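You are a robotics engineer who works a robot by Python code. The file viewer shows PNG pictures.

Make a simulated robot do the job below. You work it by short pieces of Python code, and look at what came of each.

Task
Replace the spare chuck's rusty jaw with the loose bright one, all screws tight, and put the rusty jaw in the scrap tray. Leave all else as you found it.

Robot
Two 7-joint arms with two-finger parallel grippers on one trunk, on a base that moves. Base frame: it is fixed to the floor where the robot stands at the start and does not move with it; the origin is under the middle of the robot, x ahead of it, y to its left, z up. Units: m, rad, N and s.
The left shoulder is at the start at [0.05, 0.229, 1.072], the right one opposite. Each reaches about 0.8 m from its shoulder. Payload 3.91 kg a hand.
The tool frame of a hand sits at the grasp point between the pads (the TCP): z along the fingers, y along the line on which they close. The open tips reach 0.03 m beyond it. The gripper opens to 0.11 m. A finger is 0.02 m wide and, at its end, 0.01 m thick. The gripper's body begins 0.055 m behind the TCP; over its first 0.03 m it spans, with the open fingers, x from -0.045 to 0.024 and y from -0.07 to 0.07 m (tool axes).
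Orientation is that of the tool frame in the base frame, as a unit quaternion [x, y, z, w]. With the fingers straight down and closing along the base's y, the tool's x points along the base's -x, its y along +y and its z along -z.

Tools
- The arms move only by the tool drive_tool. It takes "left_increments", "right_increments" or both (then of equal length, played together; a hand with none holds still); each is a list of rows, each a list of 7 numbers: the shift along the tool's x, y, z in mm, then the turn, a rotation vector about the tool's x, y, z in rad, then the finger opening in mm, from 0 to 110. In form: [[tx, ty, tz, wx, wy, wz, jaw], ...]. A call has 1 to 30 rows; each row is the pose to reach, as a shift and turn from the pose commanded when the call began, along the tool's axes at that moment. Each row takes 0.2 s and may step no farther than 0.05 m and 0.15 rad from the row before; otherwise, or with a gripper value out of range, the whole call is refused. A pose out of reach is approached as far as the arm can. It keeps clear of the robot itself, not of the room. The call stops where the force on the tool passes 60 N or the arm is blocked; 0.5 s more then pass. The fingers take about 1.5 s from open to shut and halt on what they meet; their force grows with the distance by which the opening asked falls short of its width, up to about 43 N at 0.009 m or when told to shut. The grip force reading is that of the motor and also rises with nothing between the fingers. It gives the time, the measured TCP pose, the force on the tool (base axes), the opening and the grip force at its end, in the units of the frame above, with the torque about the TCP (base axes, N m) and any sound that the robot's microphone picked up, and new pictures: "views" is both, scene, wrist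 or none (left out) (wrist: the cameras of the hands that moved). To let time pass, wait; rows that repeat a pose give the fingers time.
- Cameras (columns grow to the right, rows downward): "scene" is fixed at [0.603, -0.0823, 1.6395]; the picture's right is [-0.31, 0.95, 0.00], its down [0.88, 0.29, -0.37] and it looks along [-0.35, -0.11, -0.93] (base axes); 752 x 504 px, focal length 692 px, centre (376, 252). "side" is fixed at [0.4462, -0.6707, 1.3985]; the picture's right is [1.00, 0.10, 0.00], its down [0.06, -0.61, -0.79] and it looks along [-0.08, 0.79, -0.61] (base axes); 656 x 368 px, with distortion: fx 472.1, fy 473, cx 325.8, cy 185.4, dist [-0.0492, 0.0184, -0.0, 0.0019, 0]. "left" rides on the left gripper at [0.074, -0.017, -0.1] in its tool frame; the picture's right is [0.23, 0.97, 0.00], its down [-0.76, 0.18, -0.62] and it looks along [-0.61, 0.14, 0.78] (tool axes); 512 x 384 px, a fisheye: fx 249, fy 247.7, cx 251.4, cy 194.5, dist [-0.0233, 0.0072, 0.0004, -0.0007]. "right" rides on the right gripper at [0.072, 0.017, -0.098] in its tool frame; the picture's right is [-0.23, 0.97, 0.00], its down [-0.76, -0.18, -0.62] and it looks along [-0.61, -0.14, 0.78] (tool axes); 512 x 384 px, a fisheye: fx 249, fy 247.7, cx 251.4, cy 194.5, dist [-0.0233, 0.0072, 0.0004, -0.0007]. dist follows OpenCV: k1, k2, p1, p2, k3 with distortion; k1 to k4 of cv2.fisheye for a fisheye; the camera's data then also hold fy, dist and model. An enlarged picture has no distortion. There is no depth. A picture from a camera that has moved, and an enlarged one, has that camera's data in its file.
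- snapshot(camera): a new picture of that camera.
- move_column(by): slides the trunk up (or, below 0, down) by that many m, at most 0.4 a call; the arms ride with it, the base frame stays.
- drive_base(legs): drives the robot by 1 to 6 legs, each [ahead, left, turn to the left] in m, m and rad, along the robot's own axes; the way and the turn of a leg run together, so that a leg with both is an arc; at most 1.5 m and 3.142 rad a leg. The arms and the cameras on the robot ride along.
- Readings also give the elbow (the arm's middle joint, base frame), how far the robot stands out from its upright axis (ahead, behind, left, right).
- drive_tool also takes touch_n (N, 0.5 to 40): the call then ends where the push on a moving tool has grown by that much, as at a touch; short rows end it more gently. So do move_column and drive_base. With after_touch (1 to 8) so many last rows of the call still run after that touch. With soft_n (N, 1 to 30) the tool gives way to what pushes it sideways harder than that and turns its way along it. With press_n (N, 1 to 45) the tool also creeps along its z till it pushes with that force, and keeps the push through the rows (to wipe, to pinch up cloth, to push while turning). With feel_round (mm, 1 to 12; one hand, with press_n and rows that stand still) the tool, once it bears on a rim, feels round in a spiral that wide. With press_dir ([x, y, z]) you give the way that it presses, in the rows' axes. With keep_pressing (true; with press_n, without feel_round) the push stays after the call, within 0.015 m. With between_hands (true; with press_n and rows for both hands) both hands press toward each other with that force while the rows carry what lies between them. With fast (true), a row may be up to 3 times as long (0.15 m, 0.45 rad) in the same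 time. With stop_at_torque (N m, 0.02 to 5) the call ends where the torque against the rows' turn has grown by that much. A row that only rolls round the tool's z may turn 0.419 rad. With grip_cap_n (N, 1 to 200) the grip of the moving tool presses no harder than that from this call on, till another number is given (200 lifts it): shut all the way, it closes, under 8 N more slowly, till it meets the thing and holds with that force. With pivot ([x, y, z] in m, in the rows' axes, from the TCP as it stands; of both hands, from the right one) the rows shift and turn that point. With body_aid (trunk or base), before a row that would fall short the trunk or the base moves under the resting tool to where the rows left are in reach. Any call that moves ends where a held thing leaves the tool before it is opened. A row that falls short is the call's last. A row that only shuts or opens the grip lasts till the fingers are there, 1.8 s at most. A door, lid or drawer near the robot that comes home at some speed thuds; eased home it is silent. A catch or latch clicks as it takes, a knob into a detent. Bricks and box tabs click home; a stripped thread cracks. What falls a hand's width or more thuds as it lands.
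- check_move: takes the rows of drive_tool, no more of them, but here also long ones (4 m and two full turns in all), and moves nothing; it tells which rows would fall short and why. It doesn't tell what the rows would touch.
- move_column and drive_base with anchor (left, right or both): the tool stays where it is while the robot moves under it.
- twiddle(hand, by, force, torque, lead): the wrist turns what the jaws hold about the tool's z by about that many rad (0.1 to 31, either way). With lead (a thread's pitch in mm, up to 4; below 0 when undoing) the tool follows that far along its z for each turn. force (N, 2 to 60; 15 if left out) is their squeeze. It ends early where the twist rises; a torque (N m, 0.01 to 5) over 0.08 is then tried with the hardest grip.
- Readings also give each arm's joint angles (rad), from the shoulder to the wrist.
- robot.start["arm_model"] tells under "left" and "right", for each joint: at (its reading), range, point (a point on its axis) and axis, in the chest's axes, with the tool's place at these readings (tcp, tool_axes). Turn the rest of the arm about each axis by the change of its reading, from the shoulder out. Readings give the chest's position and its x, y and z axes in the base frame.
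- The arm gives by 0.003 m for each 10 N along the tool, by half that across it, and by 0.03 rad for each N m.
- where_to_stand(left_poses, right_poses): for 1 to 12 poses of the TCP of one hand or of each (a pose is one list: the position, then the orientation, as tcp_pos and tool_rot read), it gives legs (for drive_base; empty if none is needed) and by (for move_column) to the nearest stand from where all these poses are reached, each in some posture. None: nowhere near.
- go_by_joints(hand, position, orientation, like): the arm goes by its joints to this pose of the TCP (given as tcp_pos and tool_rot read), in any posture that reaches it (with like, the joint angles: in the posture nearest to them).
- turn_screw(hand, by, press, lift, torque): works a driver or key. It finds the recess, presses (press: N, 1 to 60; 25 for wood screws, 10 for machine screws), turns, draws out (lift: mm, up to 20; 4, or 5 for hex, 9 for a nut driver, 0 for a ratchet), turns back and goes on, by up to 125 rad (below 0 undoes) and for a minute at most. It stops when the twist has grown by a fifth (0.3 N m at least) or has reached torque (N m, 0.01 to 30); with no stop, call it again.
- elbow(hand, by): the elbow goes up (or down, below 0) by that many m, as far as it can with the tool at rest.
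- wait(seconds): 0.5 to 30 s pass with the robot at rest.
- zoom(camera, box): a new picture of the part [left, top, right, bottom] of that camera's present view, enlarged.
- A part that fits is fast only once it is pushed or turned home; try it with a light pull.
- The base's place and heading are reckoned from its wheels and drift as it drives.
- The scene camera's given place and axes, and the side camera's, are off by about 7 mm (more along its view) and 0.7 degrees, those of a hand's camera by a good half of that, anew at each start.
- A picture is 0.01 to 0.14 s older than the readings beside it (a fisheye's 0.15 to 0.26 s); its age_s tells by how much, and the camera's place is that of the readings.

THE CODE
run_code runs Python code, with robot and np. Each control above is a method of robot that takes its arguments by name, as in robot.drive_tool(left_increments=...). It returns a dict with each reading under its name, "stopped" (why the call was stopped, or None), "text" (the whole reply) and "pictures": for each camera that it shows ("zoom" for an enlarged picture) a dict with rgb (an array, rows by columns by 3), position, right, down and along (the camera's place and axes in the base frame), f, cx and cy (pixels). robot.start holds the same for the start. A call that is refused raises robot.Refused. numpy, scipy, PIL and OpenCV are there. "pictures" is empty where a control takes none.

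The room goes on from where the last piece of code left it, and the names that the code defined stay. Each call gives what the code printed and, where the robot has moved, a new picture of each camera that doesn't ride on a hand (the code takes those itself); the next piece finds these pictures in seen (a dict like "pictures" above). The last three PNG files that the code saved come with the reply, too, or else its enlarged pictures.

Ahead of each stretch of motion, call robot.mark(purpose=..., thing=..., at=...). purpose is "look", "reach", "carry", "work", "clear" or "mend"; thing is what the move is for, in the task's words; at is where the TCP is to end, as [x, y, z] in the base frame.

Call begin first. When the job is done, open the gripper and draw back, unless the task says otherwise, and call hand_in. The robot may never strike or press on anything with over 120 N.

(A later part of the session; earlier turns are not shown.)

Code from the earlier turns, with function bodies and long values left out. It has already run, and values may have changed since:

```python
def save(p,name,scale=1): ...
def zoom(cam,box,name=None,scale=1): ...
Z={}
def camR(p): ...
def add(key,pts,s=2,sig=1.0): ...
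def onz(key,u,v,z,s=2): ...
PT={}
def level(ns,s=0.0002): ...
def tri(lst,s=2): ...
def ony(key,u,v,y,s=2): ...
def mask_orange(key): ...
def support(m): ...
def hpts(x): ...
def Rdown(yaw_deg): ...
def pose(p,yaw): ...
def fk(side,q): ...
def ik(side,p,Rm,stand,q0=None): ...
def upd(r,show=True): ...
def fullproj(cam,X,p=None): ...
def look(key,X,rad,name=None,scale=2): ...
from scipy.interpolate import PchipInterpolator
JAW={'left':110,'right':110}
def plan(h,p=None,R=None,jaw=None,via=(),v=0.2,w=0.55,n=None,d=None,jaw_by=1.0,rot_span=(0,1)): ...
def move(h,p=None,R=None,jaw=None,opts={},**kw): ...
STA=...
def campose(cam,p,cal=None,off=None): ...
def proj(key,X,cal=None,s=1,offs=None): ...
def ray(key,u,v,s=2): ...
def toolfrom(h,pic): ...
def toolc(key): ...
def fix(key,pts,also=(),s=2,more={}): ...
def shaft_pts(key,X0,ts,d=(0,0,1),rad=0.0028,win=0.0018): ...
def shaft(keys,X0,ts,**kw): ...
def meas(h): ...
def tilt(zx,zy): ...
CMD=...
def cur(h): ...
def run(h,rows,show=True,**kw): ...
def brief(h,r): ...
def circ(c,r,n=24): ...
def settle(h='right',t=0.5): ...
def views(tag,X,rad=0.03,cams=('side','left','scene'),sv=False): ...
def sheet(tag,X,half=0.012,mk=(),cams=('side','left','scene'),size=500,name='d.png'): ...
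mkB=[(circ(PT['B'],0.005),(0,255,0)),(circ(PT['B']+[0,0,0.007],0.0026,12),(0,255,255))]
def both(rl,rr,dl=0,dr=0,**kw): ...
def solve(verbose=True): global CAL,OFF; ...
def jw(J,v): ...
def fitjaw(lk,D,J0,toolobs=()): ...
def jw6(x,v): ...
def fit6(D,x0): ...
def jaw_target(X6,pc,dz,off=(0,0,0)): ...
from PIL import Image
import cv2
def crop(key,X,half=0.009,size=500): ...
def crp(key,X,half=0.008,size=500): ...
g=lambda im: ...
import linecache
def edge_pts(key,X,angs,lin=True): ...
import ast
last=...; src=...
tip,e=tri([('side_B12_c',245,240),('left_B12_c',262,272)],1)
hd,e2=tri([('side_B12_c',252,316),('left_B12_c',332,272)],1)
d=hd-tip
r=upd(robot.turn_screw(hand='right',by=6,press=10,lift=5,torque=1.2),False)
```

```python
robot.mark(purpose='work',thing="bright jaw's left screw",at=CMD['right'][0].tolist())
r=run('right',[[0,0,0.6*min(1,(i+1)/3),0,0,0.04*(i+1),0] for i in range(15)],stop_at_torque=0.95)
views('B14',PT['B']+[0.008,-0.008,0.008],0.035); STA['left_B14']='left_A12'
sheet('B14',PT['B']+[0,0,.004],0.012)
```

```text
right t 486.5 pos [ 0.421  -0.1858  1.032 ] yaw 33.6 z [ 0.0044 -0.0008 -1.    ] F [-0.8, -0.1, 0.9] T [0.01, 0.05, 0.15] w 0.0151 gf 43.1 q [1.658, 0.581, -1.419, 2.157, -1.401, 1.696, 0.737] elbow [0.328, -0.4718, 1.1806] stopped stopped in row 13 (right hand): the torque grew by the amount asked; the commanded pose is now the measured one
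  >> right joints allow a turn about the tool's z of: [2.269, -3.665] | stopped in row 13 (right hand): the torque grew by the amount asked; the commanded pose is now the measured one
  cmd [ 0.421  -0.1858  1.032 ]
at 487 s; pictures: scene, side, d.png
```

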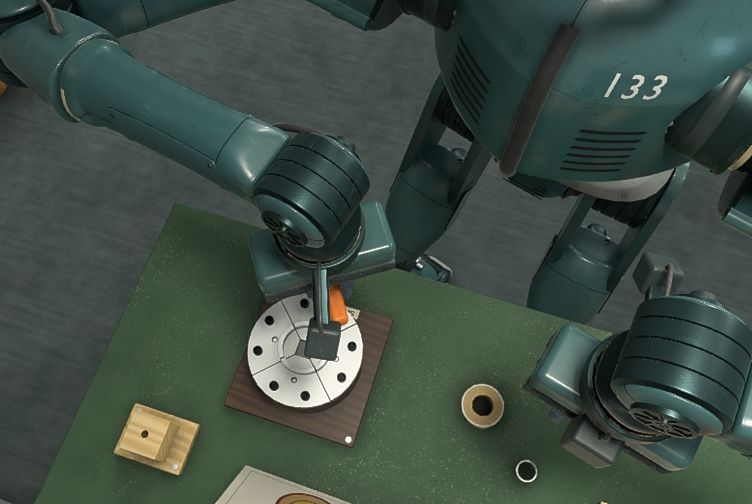

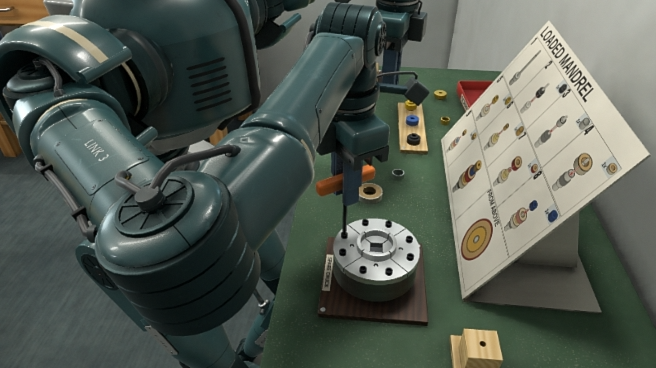

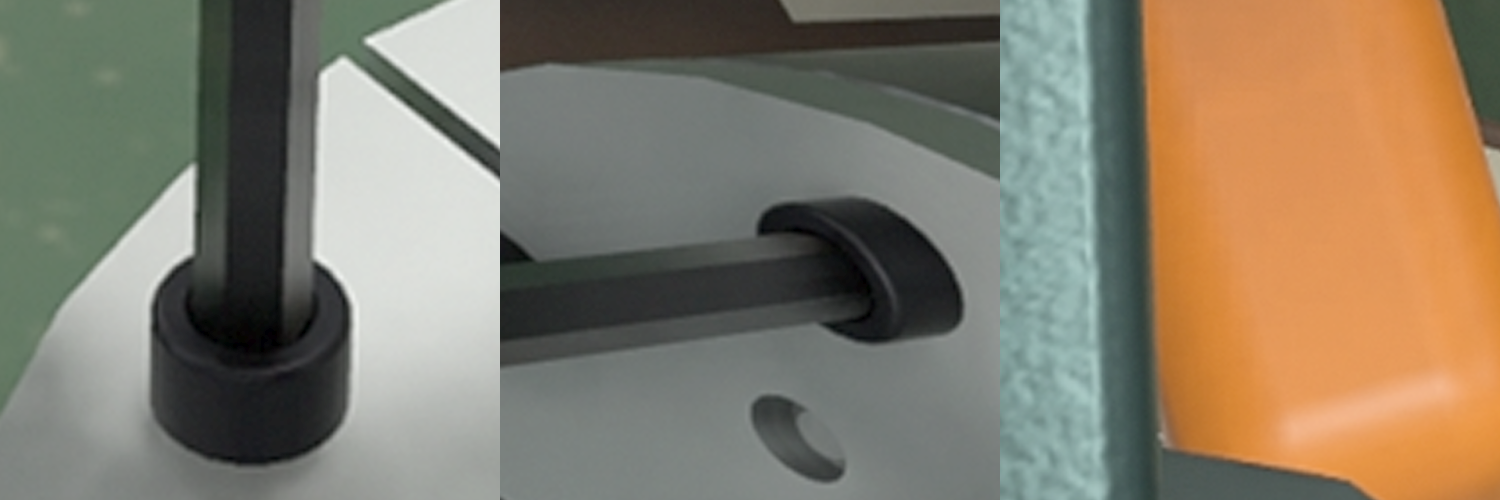

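```python
tgt=np.array([0.5955,-0.3338,1.020])
robot.mark(purpose='carry',thing='hex key, back to its stand',at=[0.5955,-0.3338,0.971])
p0_,R0_=CMD['right']
rows=[list(R0_.inv().apply([0,0,z]))+[0,0,-0.03,0] for z in(1.5,6,13)]
W=np.array([p0_+[0,0,0.013],[0.430,-0.1935,1.057],[0.50,-0.253,1.062],[0.575,-0.317,1.052],[0.594,-0.3325,1.033],tgt])
s=np.r_[0,np.cumsum(np.linalg.norm(np.diff(W,axis=0),axis=1))]; path=PchipInterpolator(s/s[-1],W,axis=0)
n=13; k=np.arange(n)+.5; sp=np.minimum(1,np.minimum(k+1,n-k)/3.5); u=np.cumsum(sp)/sp.sum()
rv=(R0_.inv()*Rdown(90)).as_rotvec(); r0=np.array([0,0,-0.03])
for ui in u: rows.append(list(R0_.inv().apply(path(ui)-p0_)*1000)+list(r0+(rv-r0)*ui)+[0])
print(robot.check_move(right_increments=rows)['text'][:300])
r=run('right',rows); settle('right')
views('K5',PT['kh']+[0,0,0.004],0.04,cams=('side','left','scene','right')); STA['left_K5']='left_A12'
sheet('K5',PT['kh']+[0,0,.004],0.02,cams=('side','left','scene','right'),size=480)
```

```text
every row is in reach
right t 490.2 pos [ 0.5951 -0.334   1.0197] yaw 90.2 z [-0.0014 -0.0042 -1.    ] F [-0.5, 0.2, -0.4] T [-0.04, -0.02, 0.0] w 0.0151 gf 43.3 q [1.627, 0.576, -1.484, 1.379, -1.548, 1.7, -1.033] elbow [0.3294, -0.4669, 1.1712] stopped None
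  >> right joints allow a turn about the tool's z of: [4.014, -1.92]
  cmd [ 0.5955 -0.3338  1.02  ]
right t 490.7 pos [ 0.5949 -0.3341  1.0202] yaw 90.0 z [-0.0014 -0.0042 -1.    ] F [-0.3, 0.7, -0.3] T [0.02, -0.02, 0.01] w 0.0151 gf 42.4 q [1.627, 0.576, -1.484, 1.381, -1.548, 1.7, -1.033] elbow [0.3294, -0.4669, 1.1712] stopped None
at 491 s; pictures: scene, side, d.png
```

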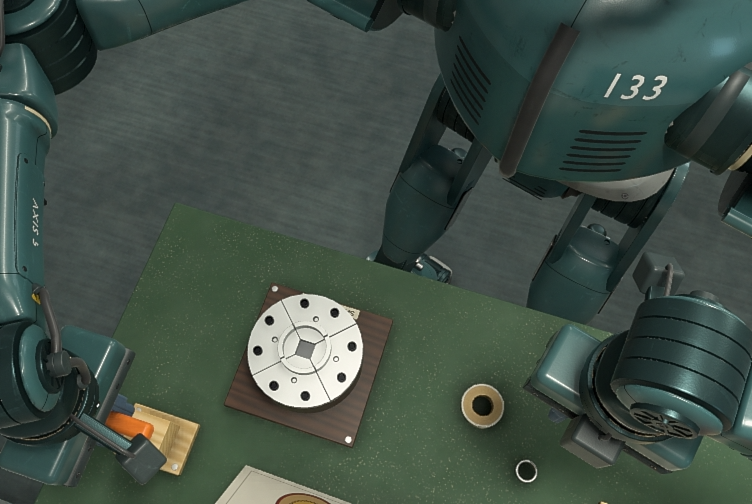

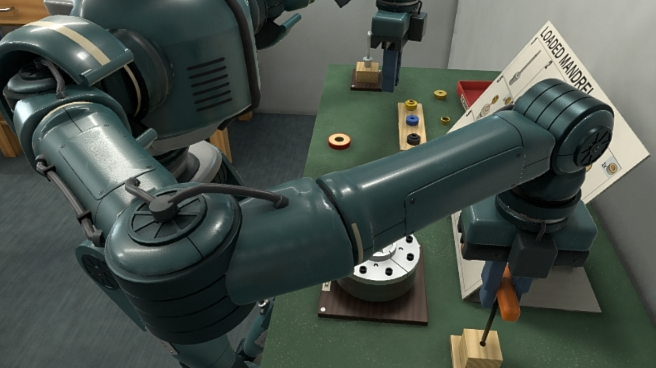

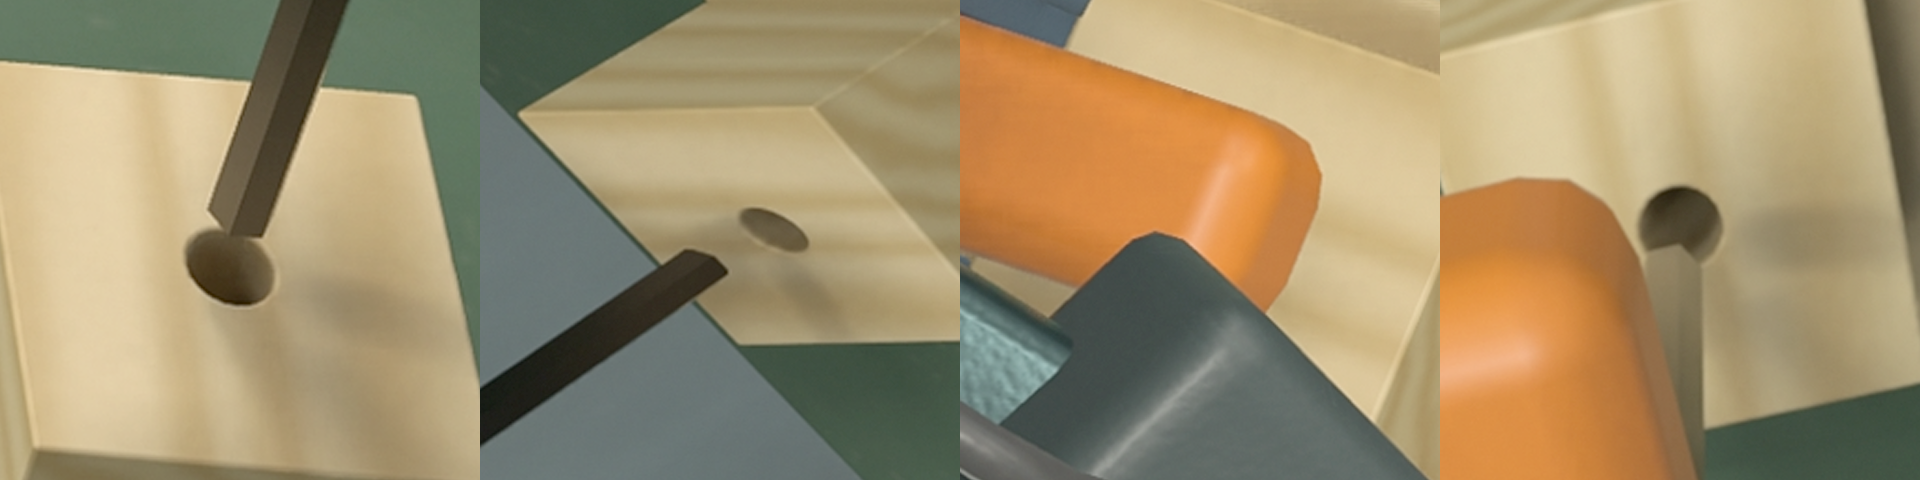

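```python
obs={'side_K5_c':((240,211),(230,267)),'left_K5_c':((224,265),(294,230)),'right_K5_c':((235,269),(240,227))}
A_=[];b_=[]
for k,(t,h) in obs.items():
    X0=PT['kh']+[0,0,0.004]; J=np.array([(proj(k,X0+0.0005*e)-proj(k,X0-0.0005*e)) for e in np.eye(3)]).T
    A_.append(J); b_.append(np.array(h,float)-t)
A_=np.vstack(A_); b_=np.concatenate(b_); dK=np.linalg.lstsq(A_,b_,rcond=None)[0]; print(dK,A_@dK-b_)
```

```text
[ 0.8331  0.3843 -8.9212] [-2.0566 -0.4232 -1.668  -0.9388  3.3397 -1.1837]
at 491 s; pictures: none, as the robot has not moved
```

```python
c=CMD['right'][0]+[0.001,0.0005,0]
robot.mark(purpose='carry',thing='hex key, back to its stand',at=[c[0],c[1],0.9705])
r=move('right',[c[0],c[1],0.9705],via=[[c[0],c[1],1.015]],v=0.025,opts=dict(touch_n=5))
settle('right')
look('side_K6',PT['kh']+[0,0,0.03],0.06,'a.png',2)
save(Z['side_key'],'b.png',1); save(Z['side_k3'],'c.png',1)
```

```text
right t 493.4 pos [ 0.5965 -0.3348  0.9698] yaw 90.0 z [-0.0014 -0.0042 -1.    ] F [-0.1, 0.1, 0.4] T [-0.01, 0.0, 0.0] w 0.015 gf 42.8 q [1.548, 0.581, -1.513, 1.389, -1.6, 1.616, -1.035] elbow [0.3272, -0.4671, 1.1505] stopped None
  >> right joints allow a turn about the tool's z of: [4.014, -1.92]
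  cmd [ 0.5965 -0.3333  0.9705]
right t 493.9 pos [ 0.5964 -0.3349  0.9698] yaw 90.0 z [-0.0014 -0.0042 -1.    ] F [0.0, 0.0, -0.8] T [0.02, 0.01, 0.0] w 0.015 gf 42.9 q [1.548, 0.581, -1.513, 1.389, -1.6, 1.614, -1.035] elbow [0.3269, -0.4745, 1.1489] stopped None
at 494 s; pictures: scene, side, a.png, b.png, c.png
```

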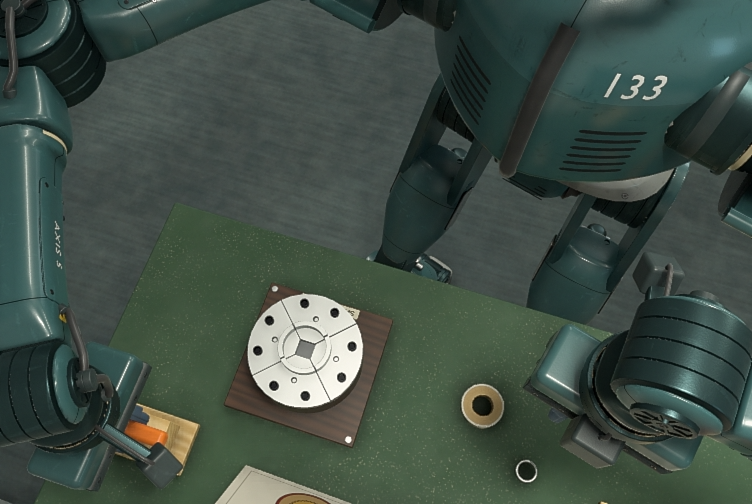

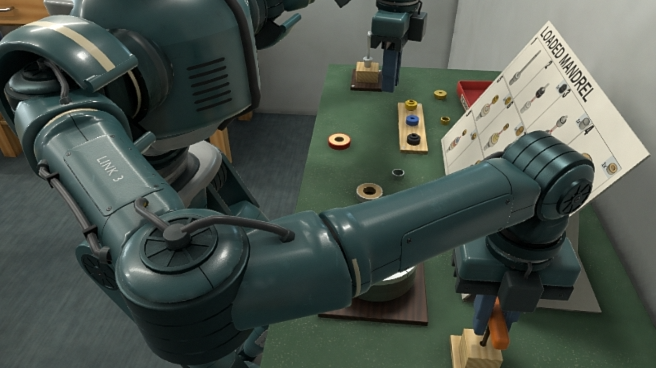

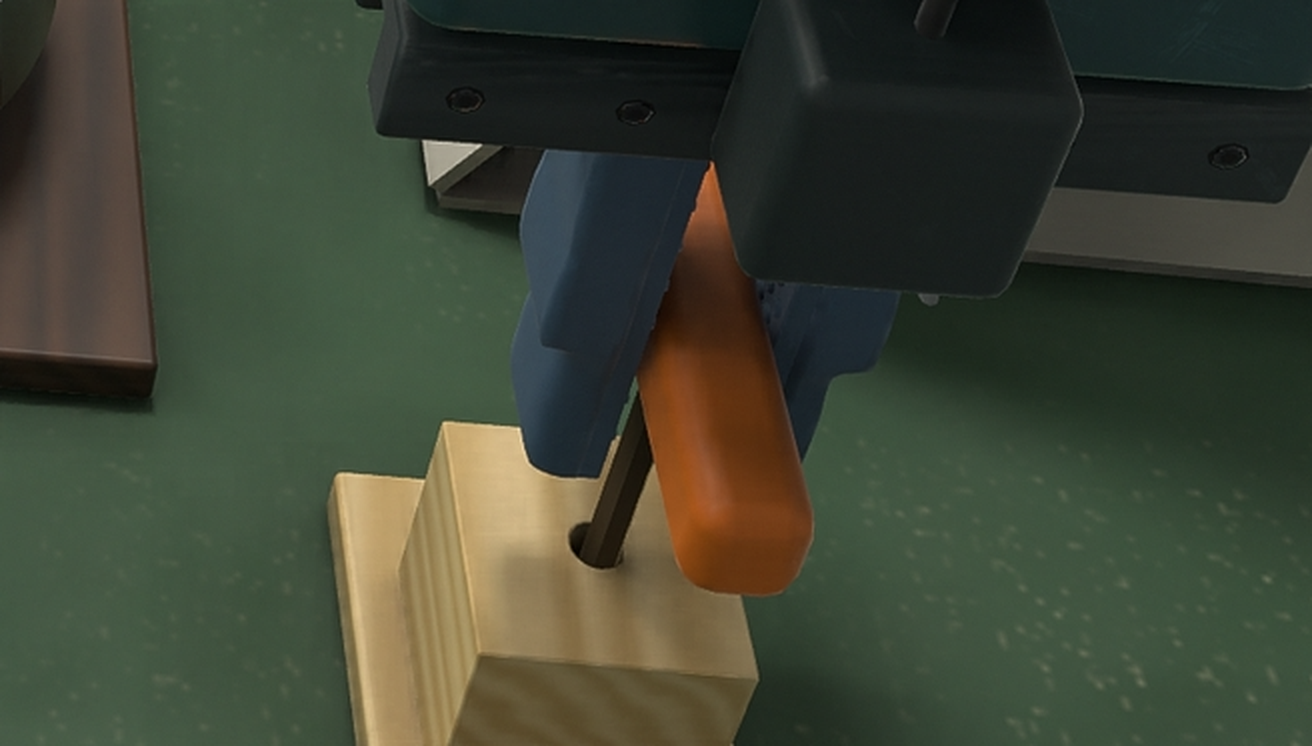

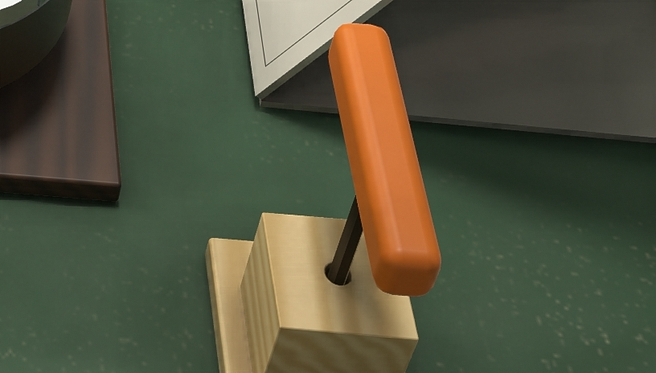

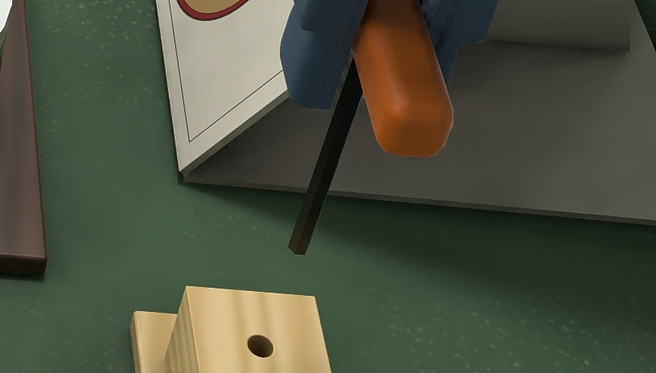

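```python
p0_,R0_=CMD['right']; end=np.array([0.555,-0.345,1.10])
robot.mark(purpose='clear',thing='hex key',at=end.tolist())
JAW['right']=45
rows=[[0,0,0,0,0,0,45]]+plan('right',end,via=[p0_+[0,0,0.03],p0_+[0,0,0.06]],v=0.12)
r=run('right',rows); settle('right')
look('side_K7',PT['kh']+[0,0,0.03],0.06,'a.png',1)
look('scene_end',np.array([0.4667,-0.204,0.93]),0.07,'b.png',2)
look('side_T2',np.array([0.739,0.339,0.88]),0.12,'c.png',1)
```

```text
right t 496.1 pos [ 0.5535 -0.3463  1.097 ] yaw 90.0 z [-0.0014 -0.0042 -1.    ] F [-0.1, -0.1, 1.3] T [0.03, -0.03, -0.03] w 0.0452 gf 0.1 q [1.808, 0.679, -1.497, 1.501, -1.401, 1.808, -0.993] elbow [0.2975, -0.4896, 1.2141] stopped None
  >> right joints allow a turn about the tool's z of: [4.014, -1.92]
  cmd [ 0.555 -0.345  1.1  ]
right t 496.6 pos [ 0.5537 -0.3463  1.0971] yaw 90.0 z [-0.0014 -0.0042 -1.    ] F [1.1, 0.4, 0.2] T [0.0, 0.0, -0.01] w 0.0452 gf 0.1 q [1.808, 0.679, -1.496, 1.499, -1.401, 1.808, -0.993] elbow [0.2992, -0.4883, 1.2156] stopped None
at 497 s; pictures: scene, side, a.png, b.png, c.png
```

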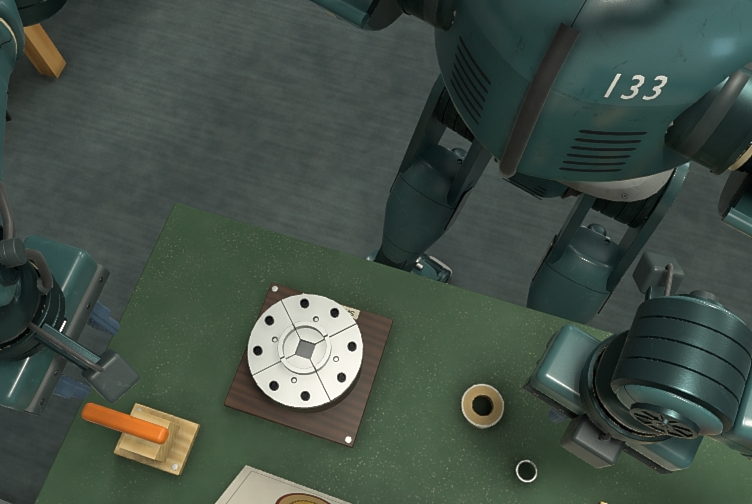

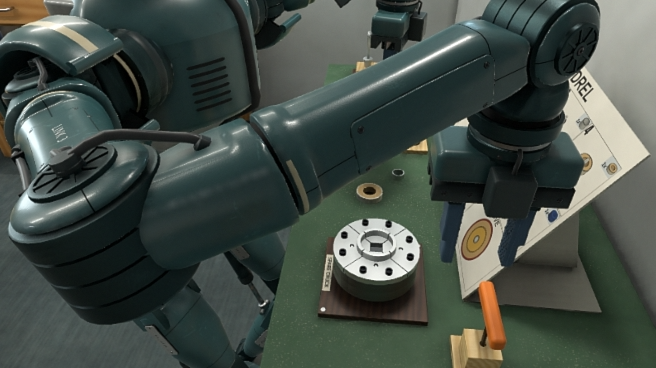

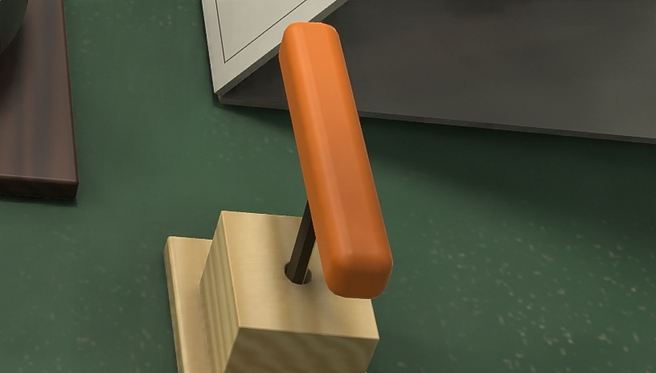

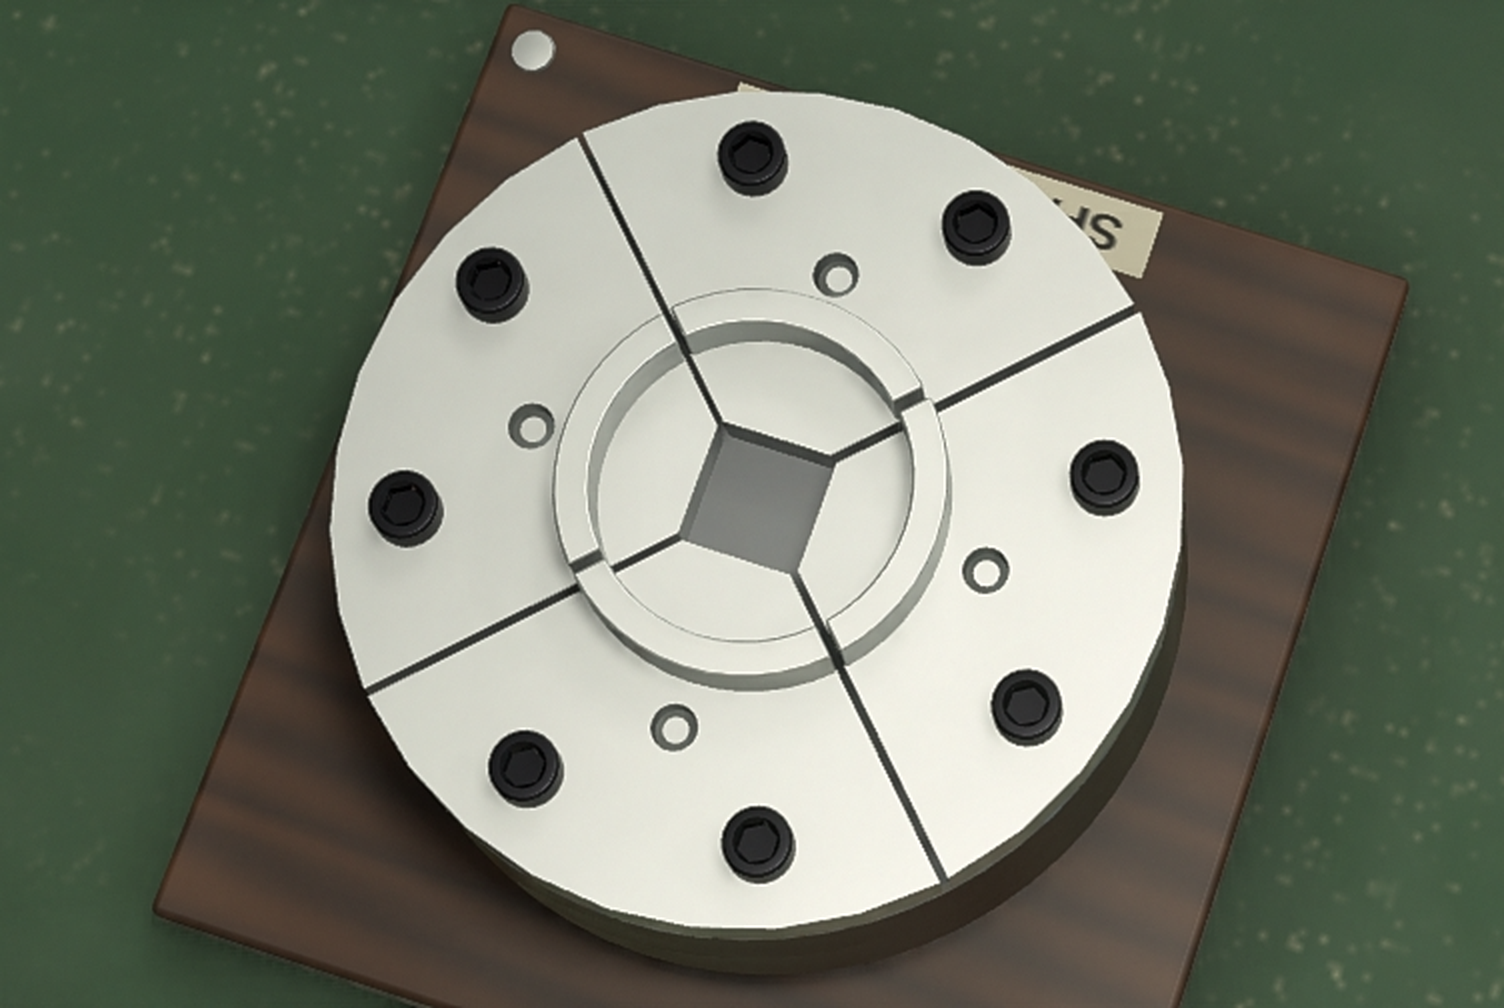

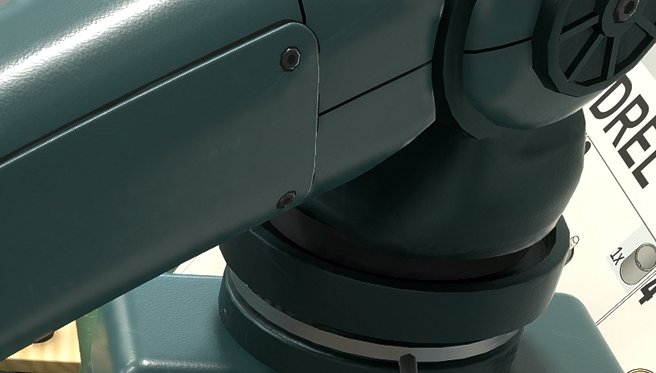

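```python
look('side_end',np.array([0.4667,-0.204,0.93]),0.055,'a.png',2)
pl=robot.snapshot(camera='left')['pictures']['left']; Image.fromarray(pl['rgb']).resize((1024,768)).save('b.png')
s0=robot.start['pictures']; 
top=np.hstack([s0['scene']['rgb'],seen['scene']['rgb']]); bot=np.hstack([s0['side']['rgb'],seen['side']['rgb']]); bot=cv2.resize(bot,(top.shape[1],int(bot.shape[0]*top.shape[1]/bot.shape[1])))
Image.fromarray(np.vstack([top,bot])).save('c.png')
```

```text
at 497 s; pictures: a.png, b.png, c.png
```

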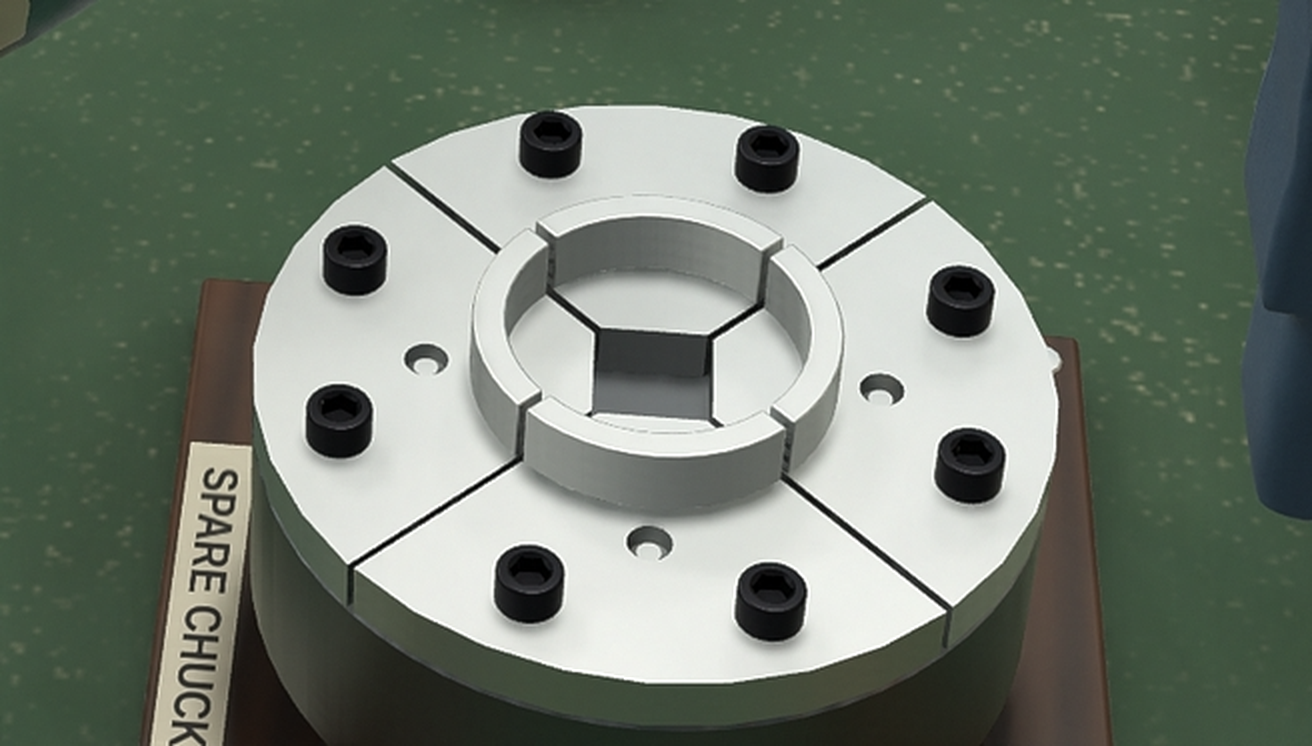

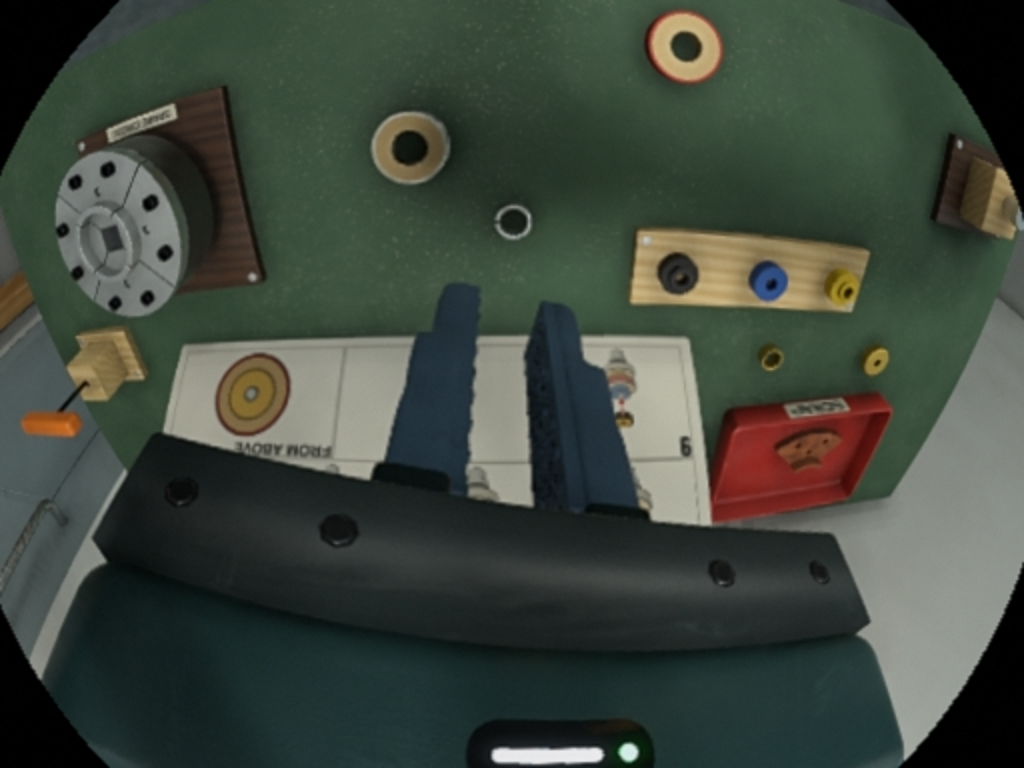

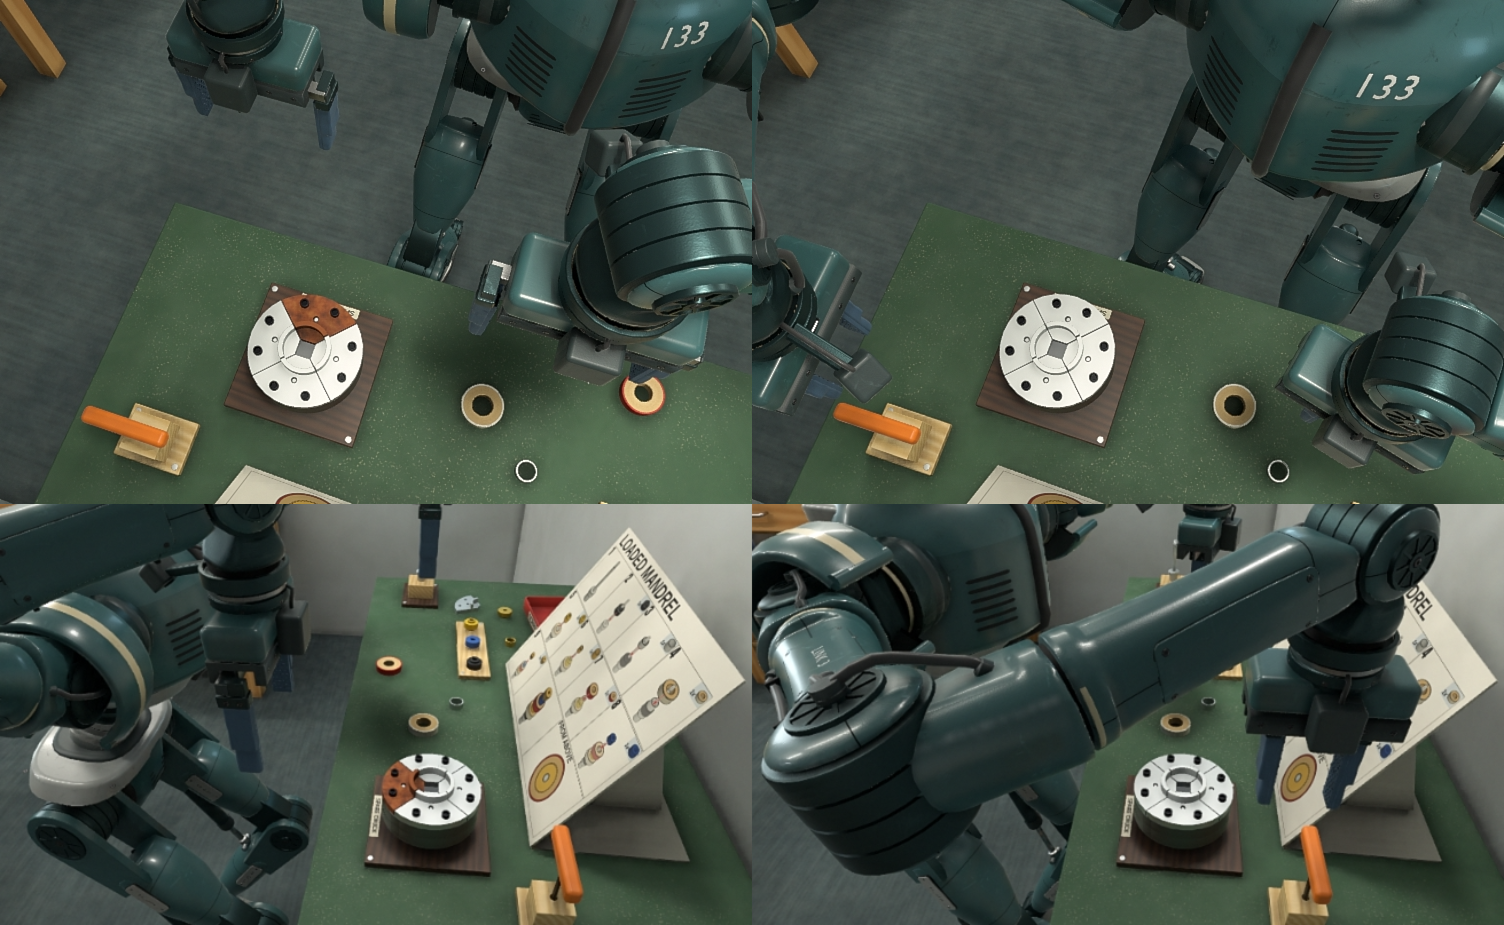

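Request:
hand_in()

```text
Handed in.
```

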